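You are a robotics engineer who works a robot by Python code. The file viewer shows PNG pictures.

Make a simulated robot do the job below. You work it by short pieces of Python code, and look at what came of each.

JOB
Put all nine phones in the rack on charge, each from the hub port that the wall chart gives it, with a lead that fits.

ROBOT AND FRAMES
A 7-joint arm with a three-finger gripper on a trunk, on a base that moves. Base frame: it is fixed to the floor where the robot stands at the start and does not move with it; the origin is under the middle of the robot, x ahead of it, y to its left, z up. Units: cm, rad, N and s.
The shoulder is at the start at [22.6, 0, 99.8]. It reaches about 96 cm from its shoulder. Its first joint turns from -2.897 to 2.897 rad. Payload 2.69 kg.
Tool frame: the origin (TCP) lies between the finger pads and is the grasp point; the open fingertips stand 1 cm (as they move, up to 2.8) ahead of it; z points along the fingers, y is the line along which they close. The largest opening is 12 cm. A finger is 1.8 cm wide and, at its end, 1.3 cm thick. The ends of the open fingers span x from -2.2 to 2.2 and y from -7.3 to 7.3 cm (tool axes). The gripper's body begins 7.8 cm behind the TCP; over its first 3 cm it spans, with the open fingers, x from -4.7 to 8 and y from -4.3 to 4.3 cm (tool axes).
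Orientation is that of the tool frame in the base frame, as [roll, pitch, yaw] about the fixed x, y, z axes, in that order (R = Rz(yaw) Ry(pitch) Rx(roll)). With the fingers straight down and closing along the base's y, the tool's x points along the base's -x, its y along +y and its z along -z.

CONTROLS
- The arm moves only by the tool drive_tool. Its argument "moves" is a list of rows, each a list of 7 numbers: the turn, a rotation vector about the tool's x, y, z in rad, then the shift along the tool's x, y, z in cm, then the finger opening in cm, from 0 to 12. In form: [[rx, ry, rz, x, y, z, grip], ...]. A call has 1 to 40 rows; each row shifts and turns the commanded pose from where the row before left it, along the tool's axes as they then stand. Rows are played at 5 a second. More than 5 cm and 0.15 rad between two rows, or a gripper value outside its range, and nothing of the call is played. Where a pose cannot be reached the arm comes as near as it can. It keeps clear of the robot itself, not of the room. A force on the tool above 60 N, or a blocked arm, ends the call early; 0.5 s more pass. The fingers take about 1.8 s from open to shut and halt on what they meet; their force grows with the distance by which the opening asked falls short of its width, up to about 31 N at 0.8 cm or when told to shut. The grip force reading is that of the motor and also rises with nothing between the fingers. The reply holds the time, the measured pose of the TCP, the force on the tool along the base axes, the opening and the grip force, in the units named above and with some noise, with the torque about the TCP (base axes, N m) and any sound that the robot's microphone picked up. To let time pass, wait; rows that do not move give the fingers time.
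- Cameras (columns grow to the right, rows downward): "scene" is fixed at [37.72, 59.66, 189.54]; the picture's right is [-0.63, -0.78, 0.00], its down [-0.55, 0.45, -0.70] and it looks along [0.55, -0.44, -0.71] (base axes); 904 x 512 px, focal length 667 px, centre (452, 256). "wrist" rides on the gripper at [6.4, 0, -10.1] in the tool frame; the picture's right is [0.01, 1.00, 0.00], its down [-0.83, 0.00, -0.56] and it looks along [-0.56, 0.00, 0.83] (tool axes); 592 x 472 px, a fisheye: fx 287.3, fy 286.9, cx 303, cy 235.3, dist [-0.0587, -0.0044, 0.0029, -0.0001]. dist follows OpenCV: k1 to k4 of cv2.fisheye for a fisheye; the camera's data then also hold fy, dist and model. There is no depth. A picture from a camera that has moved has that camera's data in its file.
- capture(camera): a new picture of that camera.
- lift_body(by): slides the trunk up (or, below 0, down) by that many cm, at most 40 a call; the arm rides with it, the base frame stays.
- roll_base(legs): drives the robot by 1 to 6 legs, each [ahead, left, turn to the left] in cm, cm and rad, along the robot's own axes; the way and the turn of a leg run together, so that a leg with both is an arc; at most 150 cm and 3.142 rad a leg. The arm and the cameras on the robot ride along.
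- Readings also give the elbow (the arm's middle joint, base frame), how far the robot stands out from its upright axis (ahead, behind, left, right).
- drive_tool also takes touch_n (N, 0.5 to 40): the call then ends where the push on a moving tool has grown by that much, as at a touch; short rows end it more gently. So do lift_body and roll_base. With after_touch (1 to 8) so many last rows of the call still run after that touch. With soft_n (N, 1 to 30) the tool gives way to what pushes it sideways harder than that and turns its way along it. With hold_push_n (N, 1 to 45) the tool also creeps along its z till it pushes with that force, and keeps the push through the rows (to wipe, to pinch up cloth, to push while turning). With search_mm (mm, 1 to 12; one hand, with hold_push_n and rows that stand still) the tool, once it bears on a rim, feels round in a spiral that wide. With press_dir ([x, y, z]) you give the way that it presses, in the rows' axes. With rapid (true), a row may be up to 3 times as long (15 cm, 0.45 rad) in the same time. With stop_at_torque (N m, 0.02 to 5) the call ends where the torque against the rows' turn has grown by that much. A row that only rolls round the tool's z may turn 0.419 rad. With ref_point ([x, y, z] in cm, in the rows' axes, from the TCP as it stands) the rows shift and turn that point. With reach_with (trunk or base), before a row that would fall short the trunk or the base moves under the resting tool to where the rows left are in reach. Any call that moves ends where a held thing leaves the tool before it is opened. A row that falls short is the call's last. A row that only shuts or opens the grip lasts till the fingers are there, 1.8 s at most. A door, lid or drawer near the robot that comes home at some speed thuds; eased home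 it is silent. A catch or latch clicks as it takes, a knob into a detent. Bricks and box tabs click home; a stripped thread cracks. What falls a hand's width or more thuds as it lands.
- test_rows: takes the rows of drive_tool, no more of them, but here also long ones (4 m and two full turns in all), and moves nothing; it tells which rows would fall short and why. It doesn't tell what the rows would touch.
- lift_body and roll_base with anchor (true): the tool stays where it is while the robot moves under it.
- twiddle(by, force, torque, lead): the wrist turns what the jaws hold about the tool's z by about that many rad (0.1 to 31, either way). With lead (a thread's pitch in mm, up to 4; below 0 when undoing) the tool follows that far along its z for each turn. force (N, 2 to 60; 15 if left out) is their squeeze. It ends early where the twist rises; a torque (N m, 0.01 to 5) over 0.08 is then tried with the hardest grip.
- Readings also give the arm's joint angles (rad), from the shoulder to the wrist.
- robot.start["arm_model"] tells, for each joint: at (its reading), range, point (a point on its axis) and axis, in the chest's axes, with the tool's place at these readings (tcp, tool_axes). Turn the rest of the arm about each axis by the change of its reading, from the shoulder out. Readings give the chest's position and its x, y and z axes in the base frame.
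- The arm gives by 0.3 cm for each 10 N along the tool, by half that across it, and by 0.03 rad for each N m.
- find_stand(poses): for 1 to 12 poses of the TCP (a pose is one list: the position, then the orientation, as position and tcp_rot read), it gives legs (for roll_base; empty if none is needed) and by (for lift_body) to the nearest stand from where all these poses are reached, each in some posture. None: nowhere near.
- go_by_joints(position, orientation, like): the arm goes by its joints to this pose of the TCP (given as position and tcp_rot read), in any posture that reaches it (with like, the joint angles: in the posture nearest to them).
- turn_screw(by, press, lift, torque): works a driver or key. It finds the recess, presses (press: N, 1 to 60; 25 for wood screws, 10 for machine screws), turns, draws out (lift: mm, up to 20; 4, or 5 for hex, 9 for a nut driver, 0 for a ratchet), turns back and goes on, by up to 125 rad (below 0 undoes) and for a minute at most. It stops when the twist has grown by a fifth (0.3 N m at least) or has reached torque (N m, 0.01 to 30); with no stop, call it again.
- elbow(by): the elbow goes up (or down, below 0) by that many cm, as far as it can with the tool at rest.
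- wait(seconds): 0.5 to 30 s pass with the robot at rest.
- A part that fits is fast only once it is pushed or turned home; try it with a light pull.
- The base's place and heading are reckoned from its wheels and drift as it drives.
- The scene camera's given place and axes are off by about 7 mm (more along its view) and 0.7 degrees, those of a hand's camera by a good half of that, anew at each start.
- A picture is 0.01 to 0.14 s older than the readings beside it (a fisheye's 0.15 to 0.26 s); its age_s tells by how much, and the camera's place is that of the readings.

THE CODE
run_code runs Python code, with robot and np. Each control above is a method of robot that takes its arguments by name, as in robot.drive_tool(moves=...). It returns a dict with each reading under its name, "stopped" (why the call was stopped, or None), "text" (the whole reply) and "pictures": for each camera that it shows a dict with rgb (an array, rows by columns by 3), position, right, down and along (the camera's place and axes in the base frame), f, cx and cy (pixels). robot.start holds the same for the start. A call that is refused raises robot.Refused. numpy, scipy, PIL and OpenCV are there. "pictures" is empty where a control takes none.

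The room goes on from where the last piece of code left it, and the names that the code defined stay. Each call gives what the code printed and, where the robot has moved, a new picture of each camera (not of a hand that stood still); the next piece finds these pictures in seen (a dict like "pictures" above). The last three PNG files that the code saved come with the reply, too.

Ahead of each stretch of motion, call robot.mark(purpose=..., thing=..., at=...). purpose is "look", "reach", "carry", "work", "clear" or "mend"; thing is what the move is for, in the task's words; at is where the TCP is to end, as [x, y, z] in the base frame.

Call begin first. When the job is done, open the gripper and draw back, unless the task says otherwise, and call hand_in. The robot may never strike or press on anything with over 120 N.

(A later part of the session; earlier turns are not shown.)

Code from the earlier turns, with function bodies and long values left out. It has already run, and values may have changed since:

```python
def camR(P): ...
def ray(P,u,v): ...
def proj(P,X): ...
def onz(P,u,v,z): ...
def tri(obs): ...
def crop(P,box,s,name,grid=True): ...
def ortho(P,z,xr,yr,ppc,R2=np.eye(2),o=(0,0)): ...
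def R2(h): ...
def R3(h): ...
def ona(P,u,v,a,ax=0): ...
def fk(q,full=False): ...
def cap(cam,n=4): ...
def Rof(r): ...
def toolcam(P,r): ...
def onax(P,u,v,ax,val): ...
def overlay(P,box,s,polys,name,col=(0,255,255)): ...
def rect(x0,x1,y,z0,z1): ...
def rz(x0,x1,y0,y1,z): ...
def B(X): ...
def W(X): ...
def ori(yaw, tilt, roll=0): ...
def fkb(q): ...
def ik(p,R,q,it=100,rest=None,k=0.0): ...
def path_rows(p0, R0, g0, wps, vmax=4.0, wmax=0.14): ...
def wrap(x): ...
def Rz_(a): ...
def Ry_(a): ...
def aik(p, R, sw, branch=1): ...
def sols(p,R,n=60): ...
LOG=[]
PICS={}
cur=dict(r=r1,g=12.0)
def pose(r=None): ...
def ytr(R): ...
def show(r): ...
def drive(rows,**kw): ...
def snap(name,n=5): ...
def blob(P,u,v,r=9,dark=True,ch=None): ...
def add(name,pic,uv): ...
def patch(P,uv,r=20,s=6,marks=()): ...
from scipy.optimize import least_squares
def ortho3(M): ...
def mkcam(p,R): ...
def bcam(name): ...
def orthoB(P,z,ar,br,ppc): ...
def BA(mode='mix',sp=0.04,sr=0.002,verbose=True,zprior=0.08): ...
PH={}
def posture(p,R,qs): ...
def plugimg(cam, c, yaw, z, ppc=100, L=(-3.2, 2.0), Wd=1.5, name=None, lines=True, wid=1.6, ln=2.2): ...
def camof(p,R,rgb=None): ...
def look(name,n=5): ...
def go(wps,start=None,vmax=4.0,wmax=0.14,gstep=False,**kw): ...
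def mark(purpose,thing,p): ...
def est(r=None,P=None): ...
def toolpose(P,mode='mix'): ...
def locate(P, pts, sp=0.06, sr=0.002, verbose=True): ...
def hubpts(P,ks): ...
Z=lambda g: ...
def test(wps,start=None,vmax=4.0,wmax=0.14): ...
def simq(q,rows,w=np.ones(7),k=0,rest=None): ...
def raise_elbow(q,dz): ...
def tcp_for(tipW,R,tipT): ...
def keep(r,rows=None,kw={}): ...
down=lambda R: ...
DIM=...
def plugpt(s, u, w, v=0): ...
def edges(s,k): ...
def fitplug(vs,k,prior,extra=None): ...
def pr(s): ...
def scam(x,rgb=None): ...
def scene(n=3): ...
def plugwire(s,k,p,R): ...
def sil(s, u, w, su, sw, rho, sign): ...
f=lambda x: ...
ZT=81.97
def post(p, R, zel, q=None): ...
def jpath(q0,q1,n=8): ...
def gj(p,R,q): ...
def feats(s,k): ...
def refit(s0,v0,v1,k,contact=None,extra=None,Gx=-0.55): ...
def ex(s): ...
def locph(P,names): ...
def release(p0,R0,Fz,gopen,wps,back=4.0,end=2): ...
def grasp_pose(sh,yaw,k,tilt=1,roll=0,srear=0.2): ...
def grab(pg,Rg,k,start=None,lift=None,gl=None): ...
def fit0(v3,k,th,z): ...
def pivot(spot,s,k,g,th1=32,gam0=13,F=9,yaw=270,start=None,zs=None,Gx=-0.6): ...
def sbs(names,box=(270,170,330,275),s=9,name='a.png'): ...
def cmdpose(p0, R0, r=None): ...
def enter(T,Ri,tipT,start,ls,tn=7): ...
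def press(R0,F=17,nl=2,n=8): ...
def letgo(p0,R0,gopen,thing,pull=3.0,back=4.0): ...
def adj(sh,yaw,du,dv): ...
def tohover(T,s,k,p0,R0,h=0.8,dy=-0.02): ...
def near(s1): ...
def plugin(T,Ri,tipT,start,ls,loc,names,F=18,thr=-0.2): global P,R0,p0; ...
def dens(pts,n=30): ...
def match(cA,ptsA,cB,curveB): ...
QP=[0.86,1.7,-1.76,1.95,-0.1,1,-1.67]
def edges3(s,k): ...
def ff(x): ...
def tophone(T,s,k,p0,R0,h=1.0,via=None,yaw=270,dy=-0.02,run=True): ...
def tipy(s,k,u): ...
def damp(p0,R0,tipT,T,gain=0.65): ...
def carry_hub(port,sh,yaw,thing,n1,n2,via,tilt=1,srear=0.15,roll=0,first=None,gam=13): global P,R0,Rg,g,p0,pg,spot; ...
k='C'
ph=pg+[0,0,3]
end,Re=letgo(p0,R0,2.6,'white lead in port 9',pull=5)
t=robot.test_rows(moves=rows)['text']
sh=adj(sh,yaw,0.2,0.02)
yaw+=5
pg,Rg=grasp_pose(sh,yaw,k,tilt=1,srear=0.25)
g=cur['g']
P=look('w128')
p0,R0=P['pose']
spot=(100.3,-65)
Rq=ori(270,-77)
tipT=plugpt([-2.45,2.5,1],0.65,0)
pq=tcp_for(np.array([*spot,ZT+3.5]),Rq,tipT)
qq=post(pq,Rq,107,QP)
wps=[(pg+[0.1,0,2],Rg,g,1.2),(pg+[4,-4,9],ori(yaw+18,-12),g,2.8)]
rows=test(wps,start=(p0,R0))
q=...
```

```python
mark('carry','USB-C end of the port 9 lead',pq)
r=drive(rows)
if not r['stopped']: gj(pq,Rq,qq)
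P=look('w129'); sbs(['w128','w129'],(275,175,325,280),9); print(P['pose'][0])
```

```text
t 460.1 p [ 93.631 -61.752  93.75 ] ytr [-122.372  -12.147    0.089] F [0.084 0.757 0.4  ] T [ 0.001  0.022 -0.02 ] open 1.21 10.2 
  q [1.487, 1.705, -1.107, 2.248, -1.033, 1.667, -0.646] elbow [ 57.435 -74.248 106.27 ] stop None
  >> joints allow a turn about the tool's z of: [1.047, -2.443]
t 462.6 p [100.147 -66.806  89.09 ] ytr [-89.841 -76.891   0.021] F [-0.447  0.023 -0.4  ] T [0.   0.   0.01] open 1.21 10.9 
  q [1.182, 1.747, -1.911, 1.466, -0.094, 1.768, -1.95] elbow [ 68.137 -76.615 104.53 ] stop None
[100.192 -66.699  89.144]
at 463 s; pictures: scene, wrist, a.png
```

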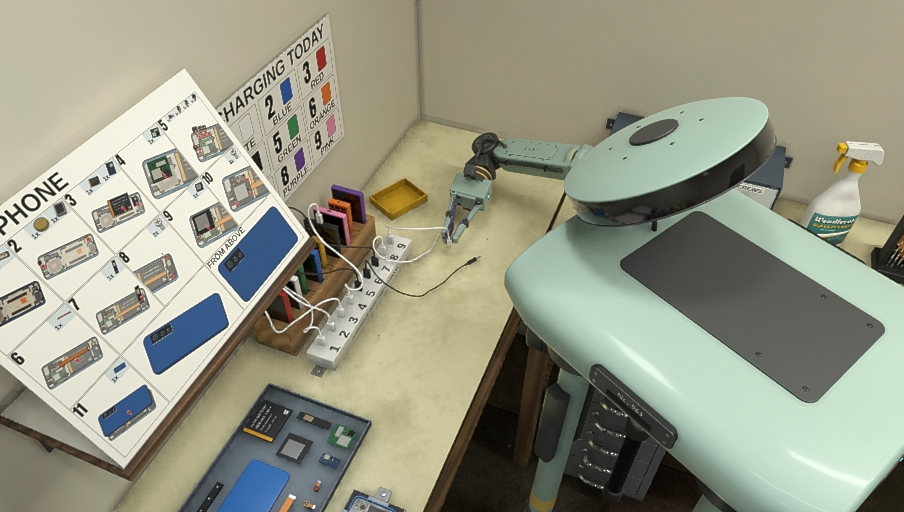

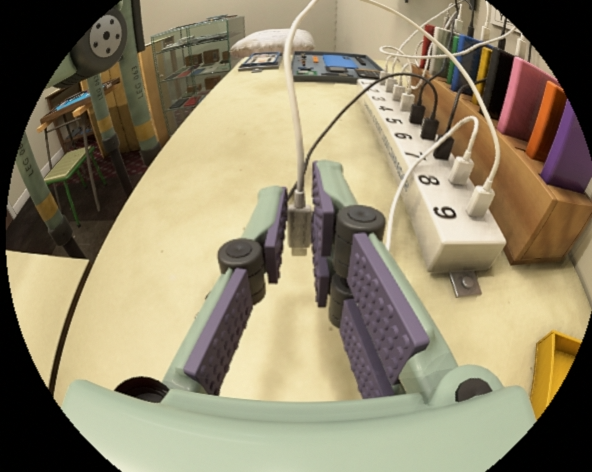

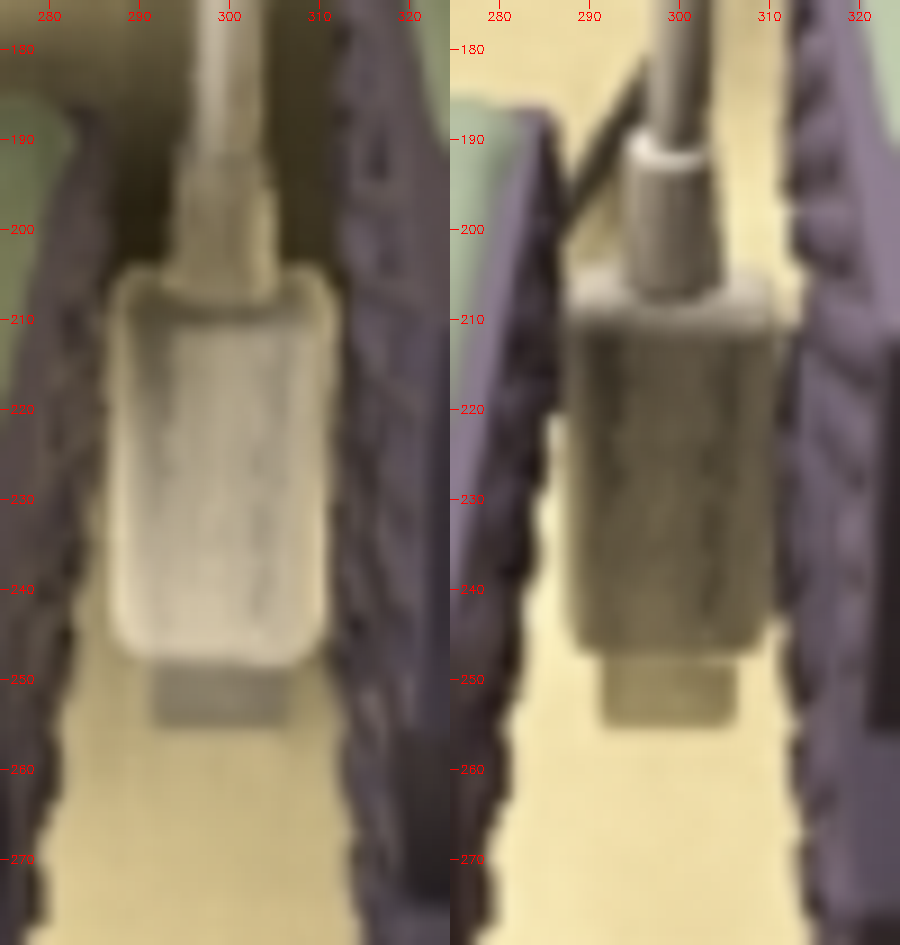

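```python
v0=[192.3,204,211,247.5,255.4]; s0=fit0([v0[1],v0[3],v0[4]],k,1.0,2.55); tipT=plugpt(s0,0.65,0)
mark('work','USB-C plug: stand it up in the grip',tcp_for(np.array([*spot,ZT]),ori(270,-61),tipT))
r=pivot(spot,s0,k,g,th1=29,F=8,zs=ZT,Gx=-0.58,start=P['pose'])
P=look('w130'); p0,R0=P['pose']; print(p0); sbs(['w129','w130'],(275,175,325,280),9)
```

```text
plug0 [-2.406  2.543  0.901] [ 0.736 -0.547 -0.317 -0.146 -0.141]
t 463.6 p [100.289 -66.817  85.78 ] ytr [-90.062 -76.949   0.085] F [-0.208 -0.571 -0.9  ] T [ 0.021 -0.023 -0.01 ] open 1.21 10.7 
  q [1.168, 1.695, -1.944, 1.443, -0.138, 1.756, -1.986] elbow [ 68.562 -76.695 102.79 ] stop None
  >> joints allow a turn about the tool's z of: [5.411, -1.571]
t 466.8 p [100.281 -66.974  85.84 ] ytr [-89.857 -61.593  -0.098] F [-0.798  1.026  7.6  ] T [ 0.157  0.014 -0.02 ] open 1.21 10.4 
  q [1.196, 1.817, -1.906, 1.543, -0.276, 1.63, -1.967] elbow [ 67.603 -76.014 107.14 ] stop None
  >> mean force: [-1.56, 0.82, 8.61]
  >> joints allow a turn about the tool's z of: [5.236, -1.571]
[100.277 -66.934  85.887]
at 467 s; pictures: scene, wrist, a.png
```

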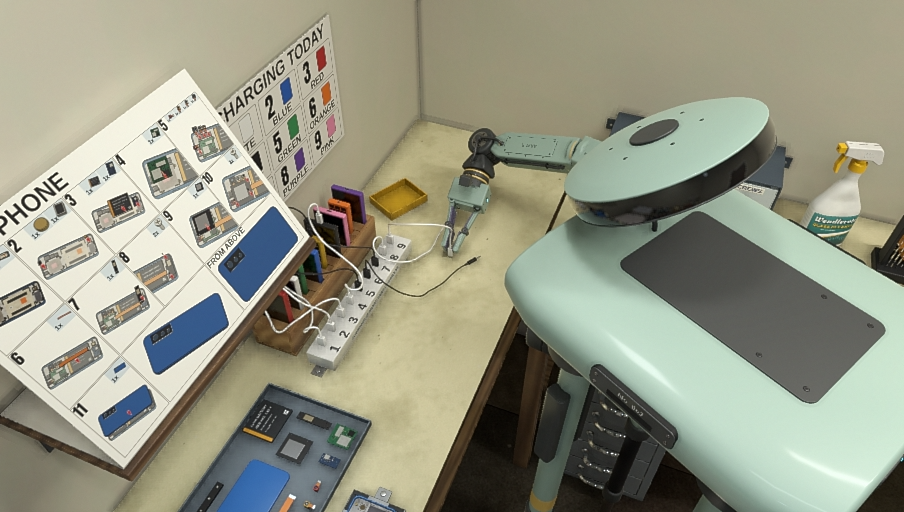

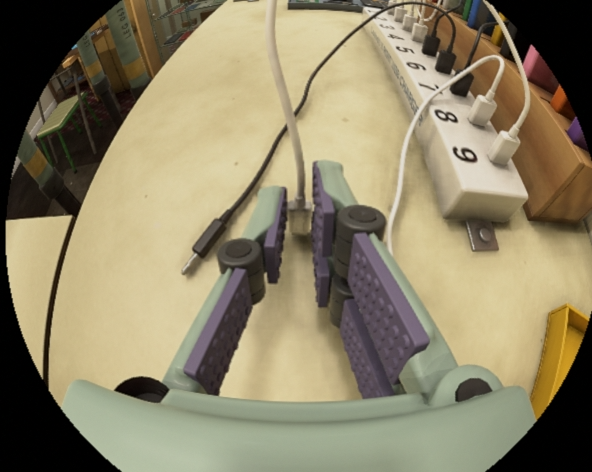

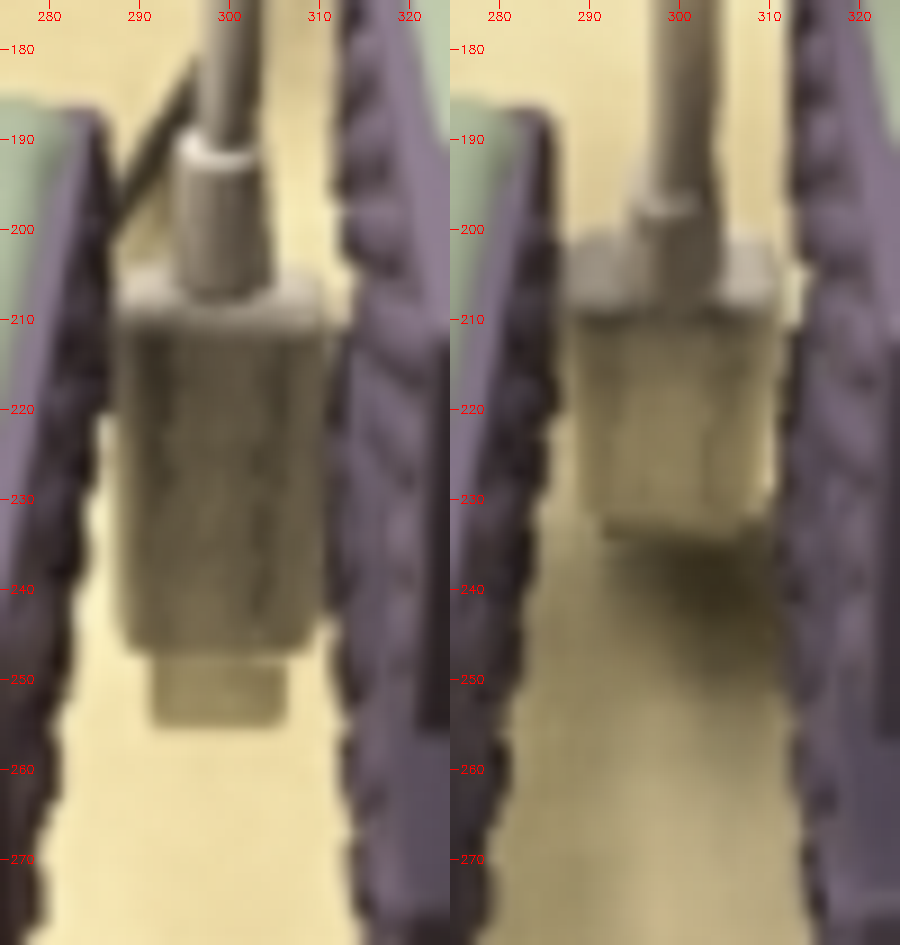

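```python
s1=refit(s0,v0,[197.5,200.7,210.7,232.6,234.8],k,contact=(p0,R0,ZT),Gx=-0.58)
T=PH['pink']
mark('carry','port 9 lead to the pink phone',tcp_for(T,ori(270,-(90-s1[2])),plugpt(s1,0.65,0)))
tipT,Ri=tophone(T,s1,k,p0,R0,h=0.9,via=[np.array([103.5,-62,95.]),np.array([112,-56,102.5]),np.array([119.5,-54.3,101.5])])
P=look('w131'); p0,R0=P['pose']; print(p0+R0@tipT-T,proj(P['cam'],T))
overlay(P['cam'],(240,170,380,410),5,[[PH[n]] for n in PH]+plugwire(s1,k,p0,R0),'b.png'); sbs(['w130','w131'],(275,175,325,280),9)
```

```text
plug [-1.931  3.44  29.751] res [ 1.217 -2.102  0.924 -0.339  0.742  1.171  0.1   -0.737] slip [0.234 0.    0.02 ] corner above shoulder 0.15 off axis 0.8
17 every row is in reach [ 0.602  1.969 -1.803  1.053 -0.062  1.665 -1.616]
t 470.7 p [122.669 -55.489 102.67 ] ytr [-89.967 -59.645  -0.075] F [-0.795  0.22   0.4  ] T [0.032 0.016 0.01 ] open 1.21 10.5 
  q [0.621, 1.838, -1.578, 1.068, -0.281, 1.676, -1.489] elbow [ 87.086 -70.699 109.32 ] stop None
  >> mean force: [-0.01, 0.13, -0.24]
  >> joints allow a turn about the tool's z of: [4.712, -1.745]
[0.024 0.14  0.771] [298.71  240.816]
at 471 s; pictures: scene, wrist, b.png, a.png
```

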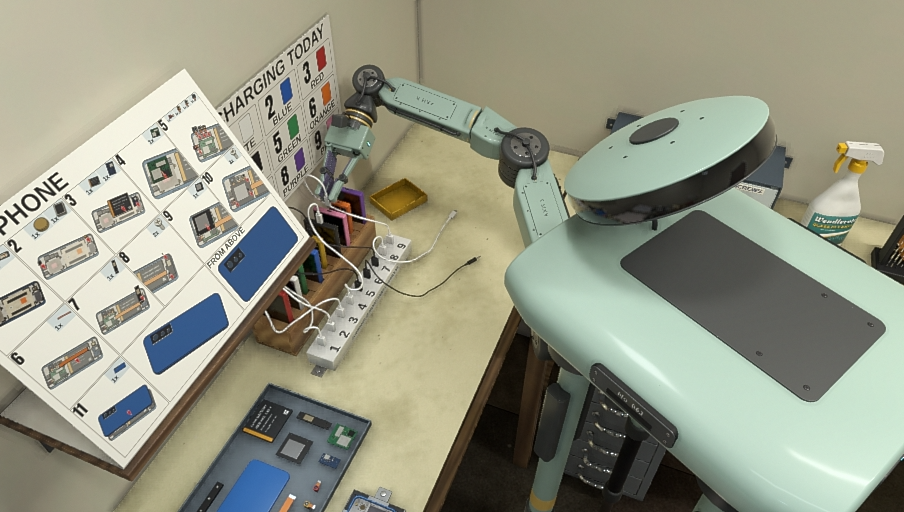

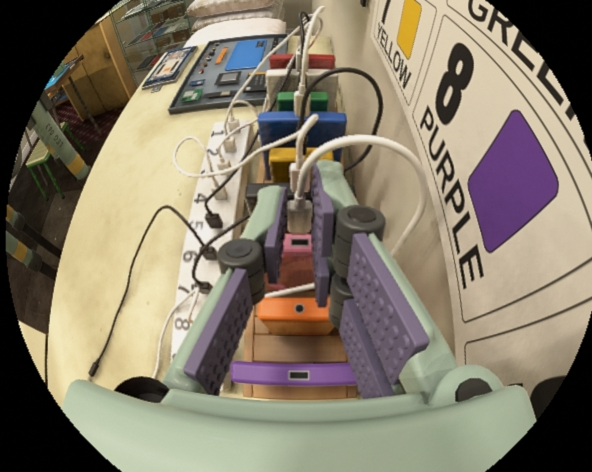

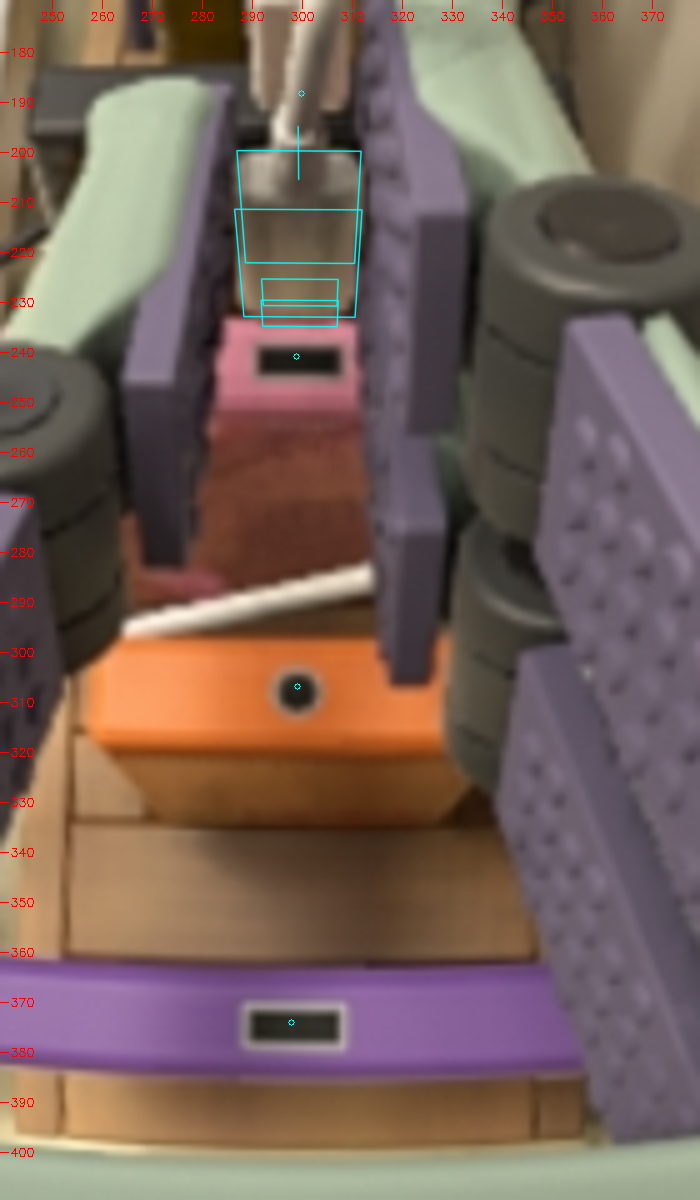

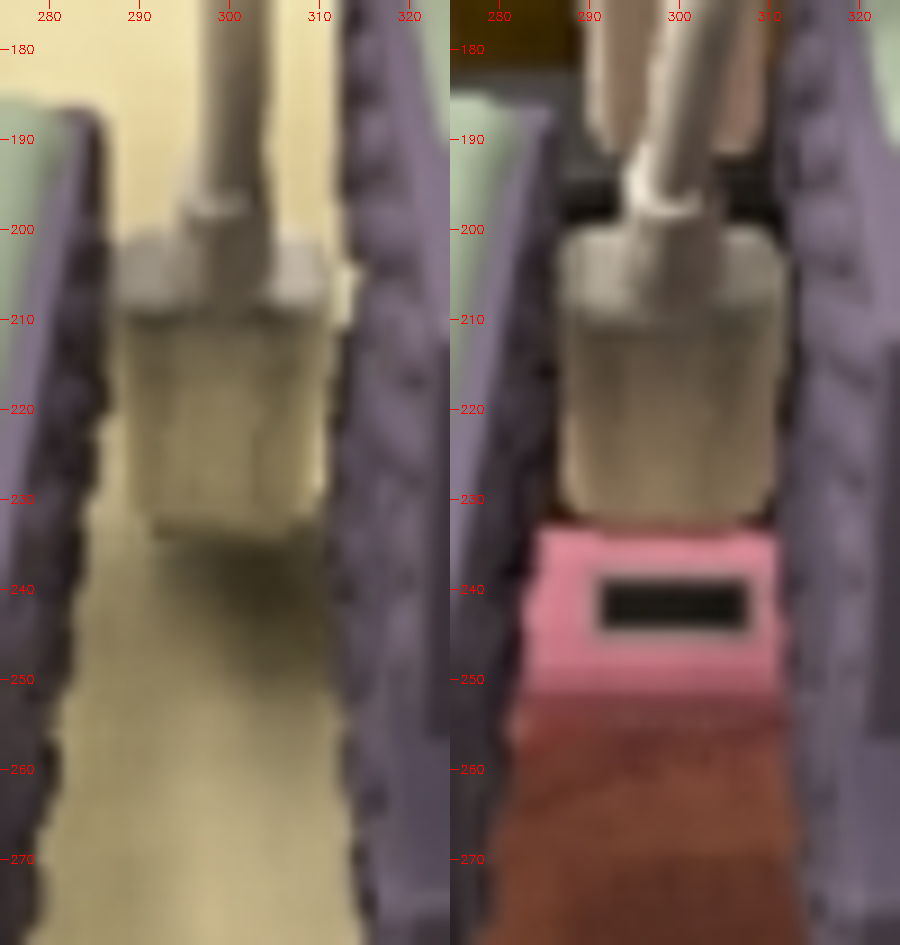

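```python
s2=refit(s0,v0,[197.7,199.8,210.7,232.2,234.2],k,extra=near(s1),Gx=-0.58)
p0,R0=locph(P,['pink','orange','purple'])
tipT=plugpt(s2,DIM[k]['ls']+0.02,0)+[0,tipy(s2,k,298.8),0]; Ri=ori(270,-(90-s2[2])); print(tipT,p0+R0@tipT-T)
mark('work','port 9 lead into the pink phone',tcp_for(T-[0,0,0.63],Ri,tipT))
enter(T,Ri,tipT,damp(p0,R0,tipT,T),0.63)
P=look('w132'); p0,R0=locph(P,['orange','purple']); print(p0+R0@tipT-T); sbs(['w131','w132'],(275,175,325,280),9)
```

```text
plug [-1.915  3.468 30.201] res [ 0.537 -0.602  0.493 -0.724  0.758  1.217  0.179  0.162  0.277] slip [0.243 0.    0.036] corner above shoulder 0.15 off axis 0.83
locate d [-0.025  0.054  0.024] [ 0.004 -0.006  0.05 ] px [-0.378  0.087  0.365 -0.23  -0.016  0.105] 
  pose [122.549 -55.325 102.696] [-89.931 -59.703  -0.054]
[-2.477 -0.034  3.795] [-0.017  0.232  0.795]
t 474.0 p [122.503 -55.682 101.45 ] ytr [-90.258 -59.817   0.161] F [1.212 0.923 0.   ] T [ 0.036  0.003 -0.03 ] open 1.22 10.6 
  q [0.632, 1.819, -1.578, 1.084, -0.297, 1.662, -1.501] elbow [ 87.026 -71.009 108.43 ] stop stopped in row 13: the force on the tool changed by as much as was asked; the commanded pose now lies on the row's line, as far along as the tool got
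  >> joints allow a turn about the tool's z of: [4.887, -1.745]
  >> stopped in row 13: the force on the tool changed by as much as was asked; the commanded pose now lies on the row's line, as far along as the tool got
locate d [0.059 0.06  0.033] [ 0.005 -0.011 -0.033] px [ 0.233 -0.061 -0.182  0.032] 
  pose [122.522 -55.544 101.533] [-90.258 -59.859   0.159]
[-0.017  0.024 -0.363]
at 474 s; pictures: scene, wrist, a.png
```

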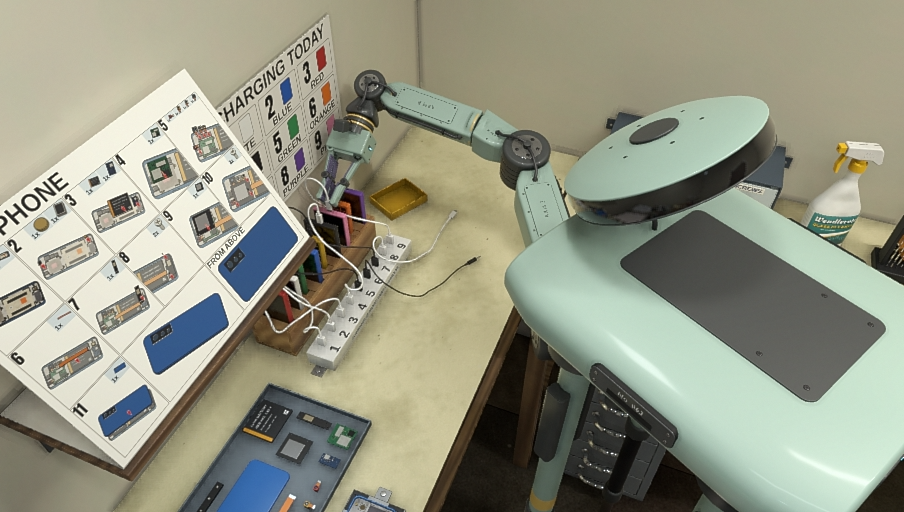

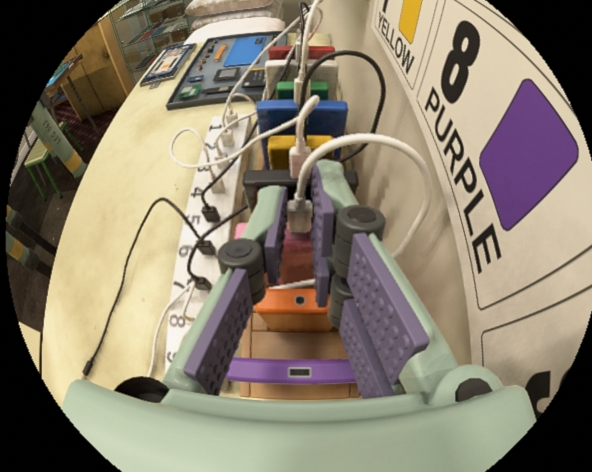

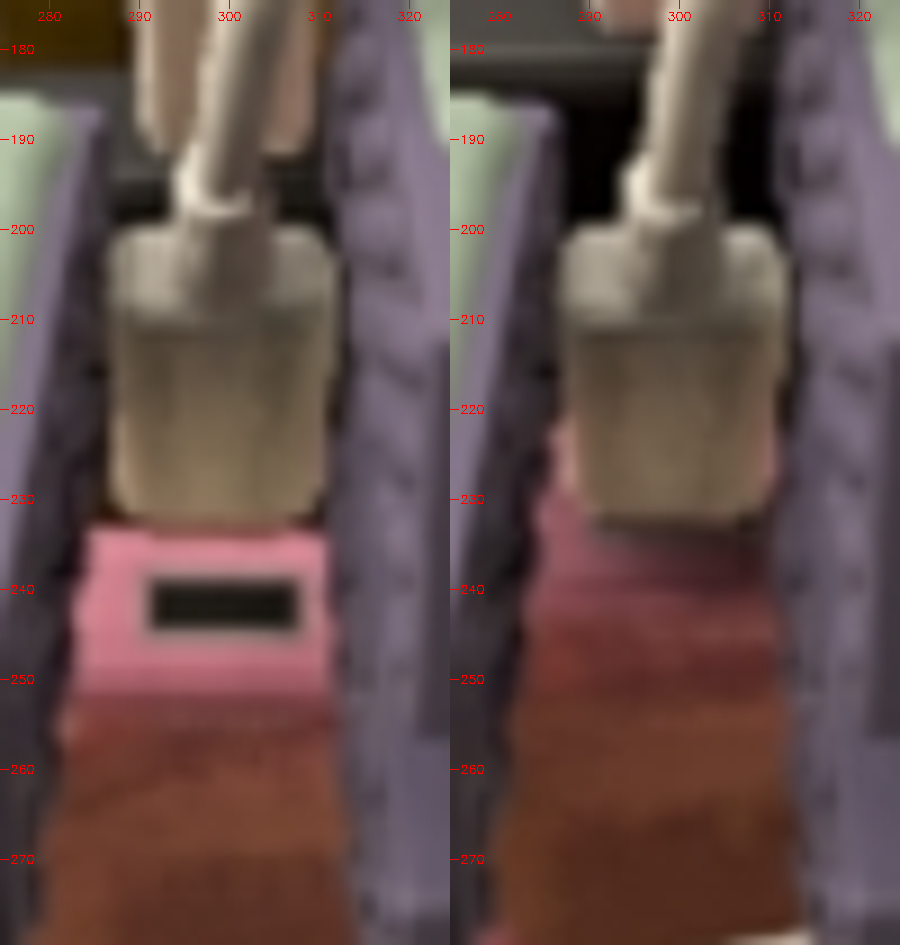

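```python
r=press(R0,17,nl=1,n=8); snapped='snap' in r['text']
P=look('w133'); p0,R0=locph(P,['orange','purple']); print(p0+R0@tipT-T); sbs(['w132','w133'],(275,175,325,280),9,name='b.png')
k='B'; sh=(94.75,-66.35); yaw=242
pg,Rg=grasp_pose(sh,yaw,k,tilt=1); ph=pg+[0,0,3]
end=p0+[0,0,0.03]-4*R0[:,2]+[0,0,0.5]
wps=[(np.array([114,-63,104.5]),ori(266,-45),2.0),(np.array([101,-64,97.]),ori(250,-10),2.0),(ph+[0.5,0,2],ori(yaw+1,0),2.0),(ph,Rg,2.0,1.2)]
rows,_=path_rows(p0,R0,2.2,[(end,R0,2.2)]+wps+[(pg,Rg,2.0)]); t=robot.test_rows(moves=rows)['text']; print(t)
if snapped and 'every row' in t:
    end,Re=letgo(p0,R0,2.3,'pink phone lead',pull=0)
    rows,_=path_rows(end,Re,2.3,wps)
    mark('reach','barrel end of the port 6 lead',ph)
    drive(rows+[Z(2.0)]*2)
    P=look('w134'); plugimg(P['cam'],sh,yaw,ZT+0.4,name='a.png',wid=0.76,ln=2.27); print(P['pose'][0])
```

```text
t 476.6 p [122.497 -55.794 101.05 ] ytr [-90.24  -60.456   0.667] F [ 2.987  0.608 16.3  ] T [ 0.34  -0.089 -0.03 ] open 1.2 30.4 
  q [0.635, 1.803, -1.576, 1.091, -0.302, 1.651, -1.511] elbow [ 86.763 -70.987 108.17 ] stop None
  >> mean force: [1.25, 1.26, 13.78]
  >> joints allow a turn about the tool's z of: [4.887, -1.745]
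  >> heard: snap
locate d [-0.029  0.103  0.072] [ 0.007 -0.005 -0.05 ] px [ 0.254 -0.122 -0.242  0.072] 
  pose [122.517 -55.518 101.029] [-90.253 -60.505   0.655]
[ 0.012  0.095 -0.844]
every row is in reach
t 478.9 p [122.768 -59.153 103.47 ] ytr [-90.04  -59.819   0.334] F [ 0.046  0.893 -0.2  ] T [-0.03  -0.052 -0.03 ] open 2.3 0.1 
  q [0.588, 1.822, -1.56, 0.911, -0.314, 1.792, -1.52] elbow [ 88.587 -70.342 109.   ] stop None
  >> joints allow a turn about the tool's z of: [4.887, -1.745]
t 481.9 p [ 95.915 -64.354  87.92 ] ytr [-117.663    1.719   -0.263] F [-0.186 -0.125  0.2  ] T [ 0.012 -0.019 -0.01 ] open 1.99 0.1 
  q [1.384, 1.876, -1.368, 2.25, -1.225, 1.557, -0.707] elbow [ 61.815 -74.141 111.6  ] stop None
  >> mean force: [-0.21, -0.37, -0.22]
  >> joints allow a turn about the tool's z of: [0.698, -2.269]
[ 95.857 -64.389  87.798]
at 482 s; pictures: scene, wrist, b.png, a.png
```

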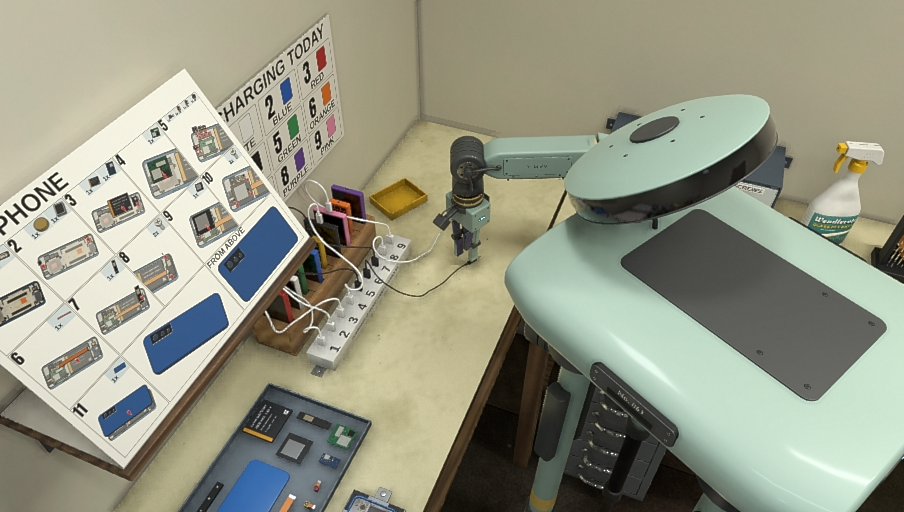

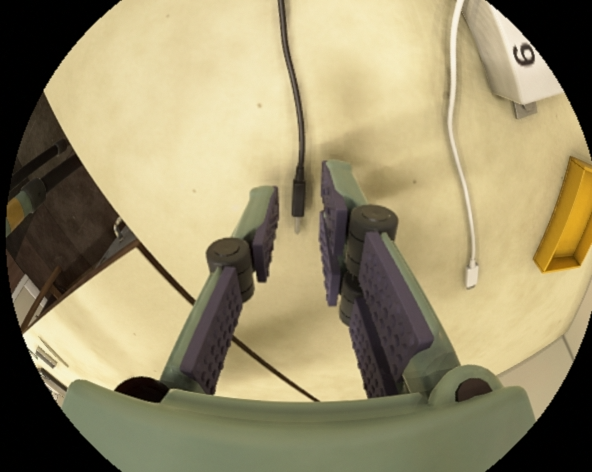

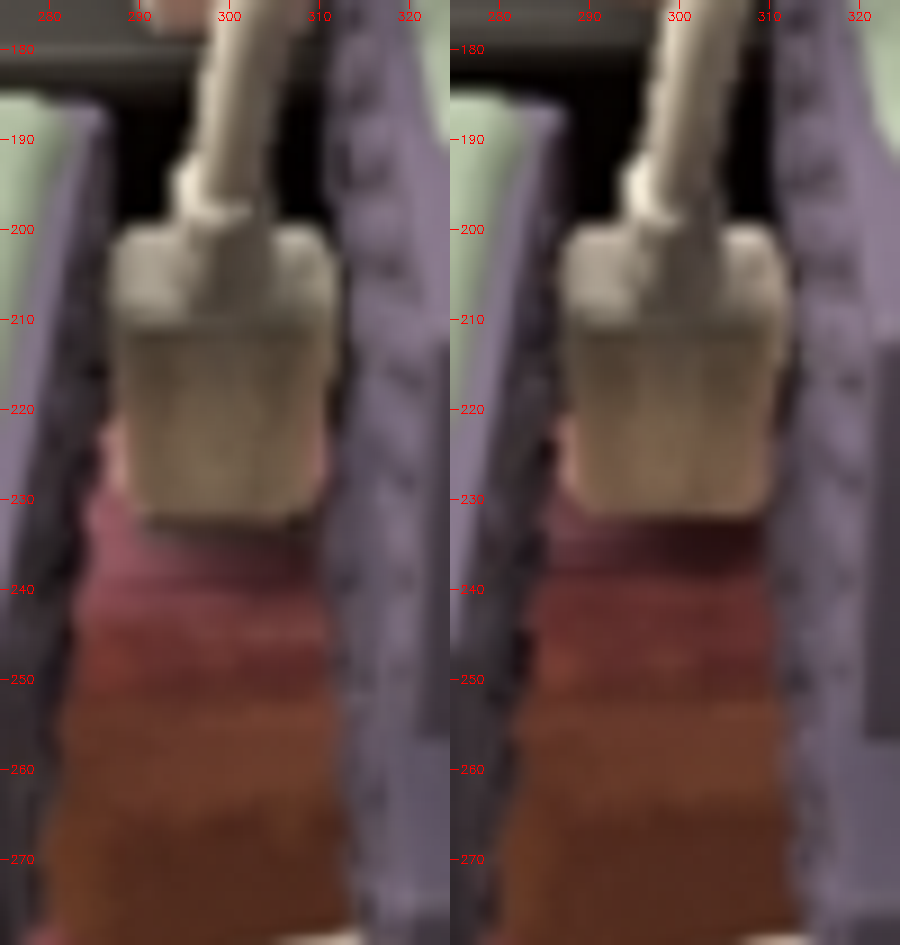

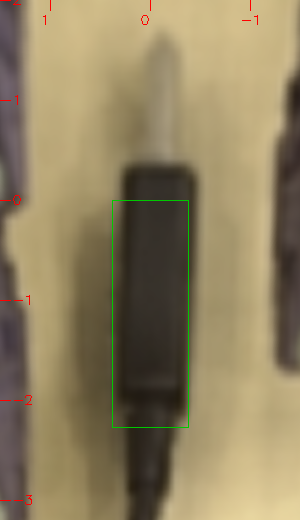

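```python
sh=adj(sh,yaw,0.24,-0.09); yaw-=2.3
pg,Rg=grasp_pose(sh,yaw,k,tilt=1,srear=0.2)
mark('reach','barrel end of the port 6 lead',pg)
r=grab(pg,Rg,k,start=P['pose']); g=cur['g']
P=look('w135'); p0,R0=P['pose']; print(p0,ytr(R0)); zg=p0[2]
spot=(100.3,-62); Rq=ori(270,-77); tipT=plugpt([-2.6,2.5,1],DIM['B']['ls'],0)
pq=tcp_for(np.array([*spot,ZT+3.3]),Rq,tipT); qq=post(pq,Rq,107,QP); print(pq,qq)
wps=[(pg+[0.1,0,2],Rg,g,1.2),(pg+[2,0,8.5],ori(yaw+8,-12),g,2.6)]
rows,_=path_rows(p0,R0,g,wps); t=robot.test_rows(moves=rows)['text']; q=cur['r']['joint angles']
for p_,R_ in path_rows(p0,R0,g,wps)[1]: q=ik(p_,R_,q)[0]
zmin=min(fkb(np.array(q)*(1-t_)+qq*t_)[0][2] for t_ in np.linspace(0,1,11)); print(t,zmin)
if 0.7<r['opening']<0.9 and 'every row' in t and zmin>88.5:
    mark('carry','barrel end of the port 6 lead',pq)
    r=drive(rows)
    if not r['stopped']: gj(pq,Rq,qq)
    P=look('w136'); sbs(['w135','w136'],(275,175,325,280),9); print(P['pose'][0])
```

```text
t 484.0 p [ 95.853 -64.342  84.74 ] ytr [-120.572    1.031    0.263] F [-0.061 -0.31   0.5  ] T [-0.008  0.027 -0.01 ] open 0.8 11.7 
  q [1.389, 1.845, -1.44, 2.281, -1.295, 1.503, -0.649] elbow [ 61.415 -74.524 110.13 ] stop None
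  >> mean force: [0.32, -0.25, 1.27]
  >> joints allow a turn about the tool's z of: [1.222, -2.443]
[ 95.767 -64.384  84.624] [-120.499    1.124    0.265]
[100.3   -63.555  89.758] [ 1.191  1.81  -1.944  1.581 -0.036  1.682 -1.976]
every row is in reach 89.75827612451833
t 485.5 p [ 98.058 -64.567  93.52 ] ytr [-112.181  -11.86    -0.145] F [-0.084 -0.757  0.1  ] T [-0.026  0.015 -0.03 ] open 0.8 11.9 
  q [1.384, 1.798, -1.239, 2.077, -1.038, 1.616, -0.911] elbow [ 61.579 -74.823 109.23 ] stop None
  >> joints allow a turn about the tool's z of: [0.873, -2.269]
t 487.5 p [100.241 -63.492  89.71 ] ytr [-89.924 -76.894   0.294] F [-0.212  0.235 -0.3  ] T [-0.001 -0.022 -0.01 ] open 0.8 11.9 
  q [1.223, 1.733, -1.855, 1.588, -0.11, 1.684, -1.897] elbow [ 66.725 -76.287 104.74 ] stop None
[100.246 -63.436  89.773]
at 488 s; pictures: scene, wrist, a.png
```

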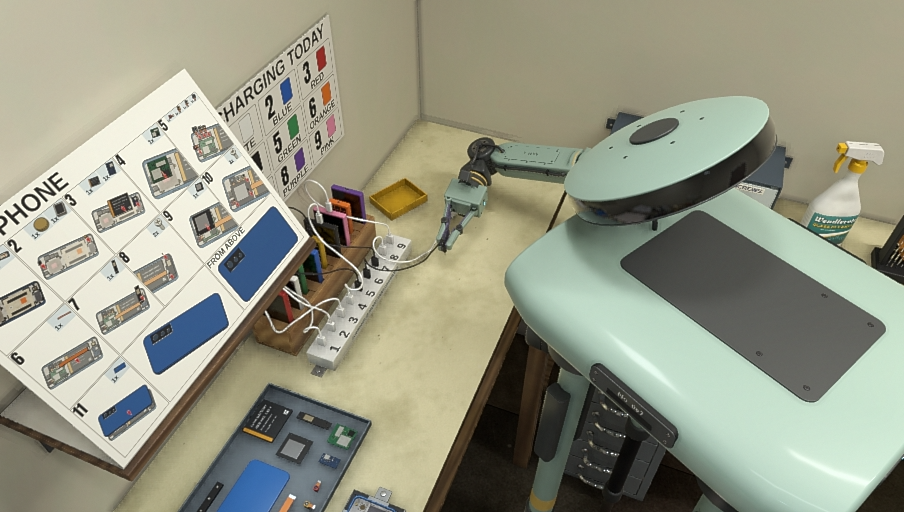

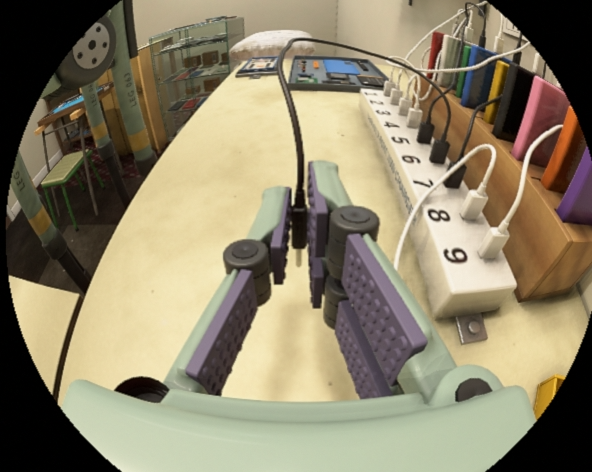

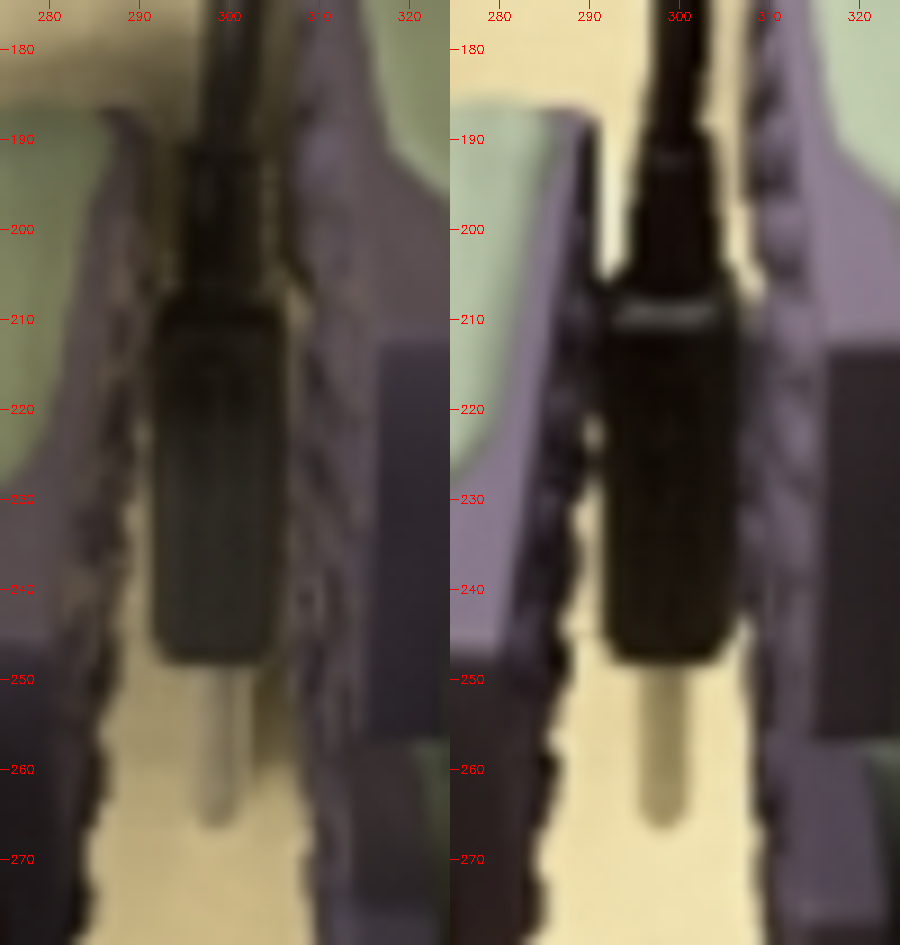

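```python
v0=[192,205.3,211.3,248.5,266.7]
o=least_squares(lambda x:(feats([x[0],2.42,1.1],'B')-v0)[2:],[-2.6]); print(o.x,o.fun); s0=np.array([o.x[0],2.42,1.1]); tipT=plugpt(s0,DIM[k]['ls'],0)
mark('work','barrel plug: stand it up in the grip',tcp_for(np.array([*spot,ZT]),ori(270,-56),tipT))
r=pivot(spot,s0,k,g,th1=34,gam0=13,F=7,zs=ZT,Gx=-0.58,start=P['pose'])
P=look('w137'); p0,R0=P['pose']; print(p0); sbs(['w136','w137'],(275,175,325,280),9)
```

```text
[-2.386] [ 0.142 -0.076 -0.104]
t 488.4 p [100.323 -63.55   86.54 ] ytr [-89.99  -77.241  -0.387] F [-0.212  0.235  0.6  ] T [-0.041 -0.011  0.01 ] open 0.8 11.1 
  q [1.206, 1.689, -1.901, 1.566, -0.147, 1.676, -1.927] elbow [ 67.516 -76.493 103.14 ] stop None
  >> joints allow a turn about the tool's z of: [5.411, -1.745]
t 492.0 p [100.336 -63.546  86.59 ] ytr [-90.086 -56.555  -0.461] F [0.508 2.929 7.6  ] T [ 0.263 -0.022  0.03 ] open 0.85 11.2 
  q [1.239, 1.861, -1.843, 1.7, -0.326, 1.513, -1.881] elbow [ 66.486 -75.532 109.12 ] stop None
  >> mean force: [-1.13, 3.22, 8.1]
  >> joints allow a turn about the tool's z of: [5.236, -1.745]
[100.307 -63.546  86.64 ]
at 492 s; pictures: scene, wrist, a.png
```

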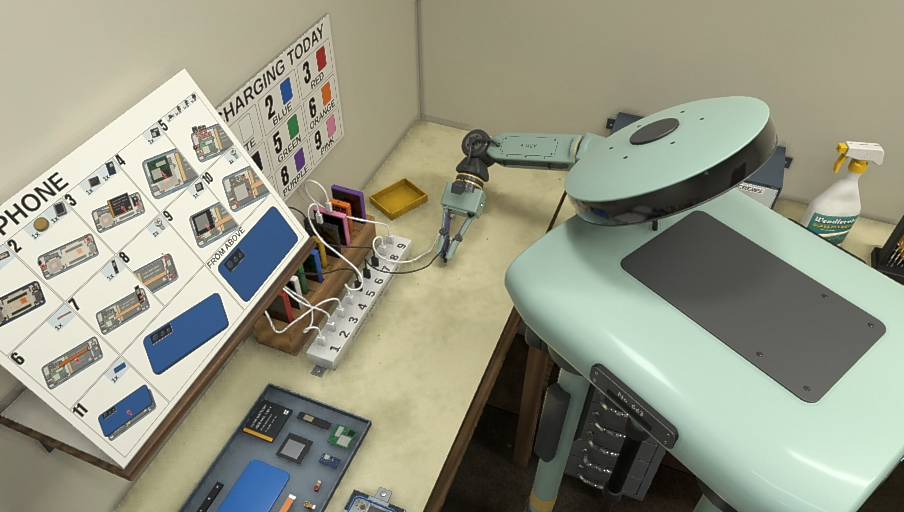

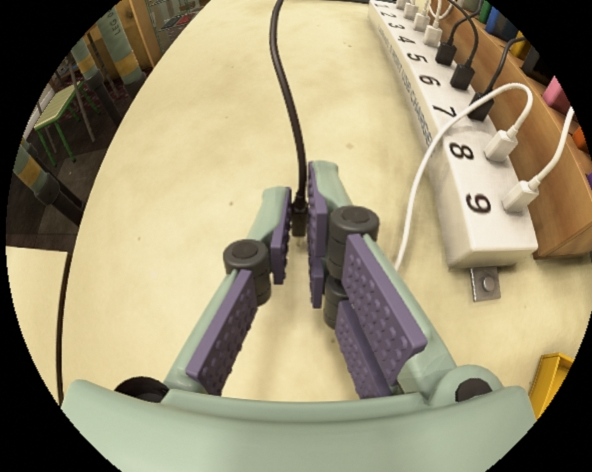

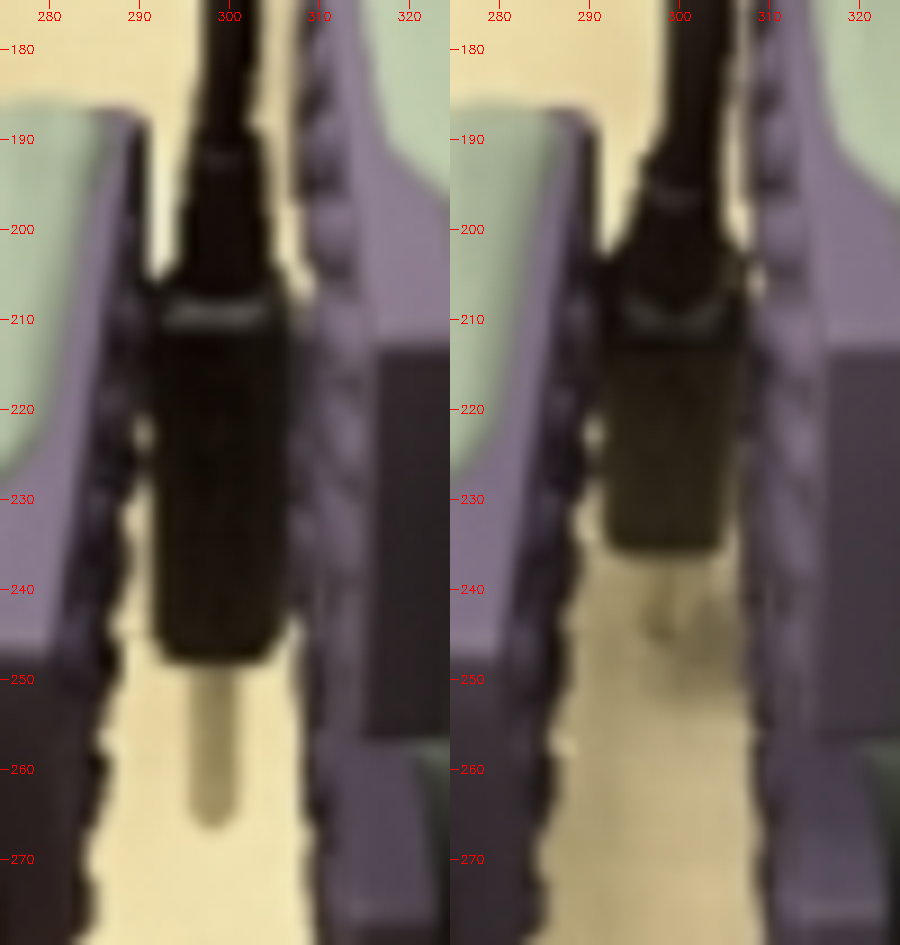

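```python
s1=refit(s0,v0,[196.3,np.nan,212.7,236.6,246.2],k,contact=(p0,R0,ZT),Gx=-0.58)
print('lean of plug from vertical',(90+ytr(R0)[1])-s1[2])
for n in ('w73','w103'): print(PICS[n]['pose'][0],ytr(PICS[n]['pose'][1]))
print([(l[2]['position'][2]) for l in LOG[-1:]])
```

```text
plug [-1.938  3.033 25.146] res [ 0.83  -1.133 -0.118  0.219  1.388 -0.6   -0.56 ] slip [ 0.278  0.    -0.12 ] corner above shoulder -0.08 off axis 0.44
lean of plug from vertical 8.244801768258199
[103.953 -59.45   86.552] [-89.78  -64.184   0.263]
[104.235 -63.351  86.743] [-89.921 -64.801   0.379]
[86.59]
at 492 s; pictures: none, as the robot has not moved
```

```python
G=plugpt(s1,-1.75,0); Gw=p0+R0@G; t0=ytr(R0)[1]
O=lambda t:ori(270,t0+t)
rows,_=path_rows(p0,R0,g,[(Gw-O(t)@G,O(t),g) for t in (3.5,7,10.5)])
mark('work','barrel plug: stand it up in the grip',Gw-O(10.5)@G)
r=drive(rows+[Z(g)]*2,hold_push_n=8.5,press_dir=down(O(5)))
P=look('w138'); p0,R0=P['pose']; print(p0); sbs(['w137','w138'],(275,175,325,280),9)
```

```text
t 493.3 p [100.327 -63.461  86.97 ] ytr [-89.713 -46.295   0.182] F [1.228 2.982 8.2  ] T [ 0.213 -0.029  0.03 ] open 0.85 11.0 
  q [1.26, 1.955, -1.808, 1.789, -0.414, 1.422, -1.847] elbow [ 65.742 -74.41  112.39 ] stop None
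  >> mean force: [-1.52, 3.85, 10.28]
  >> joints allow a turn about the tool's z of: [5.061, -1.745]
[100.246 -63.319  86.859]
at 493 s; pictures: scene, wrist, a.png
```

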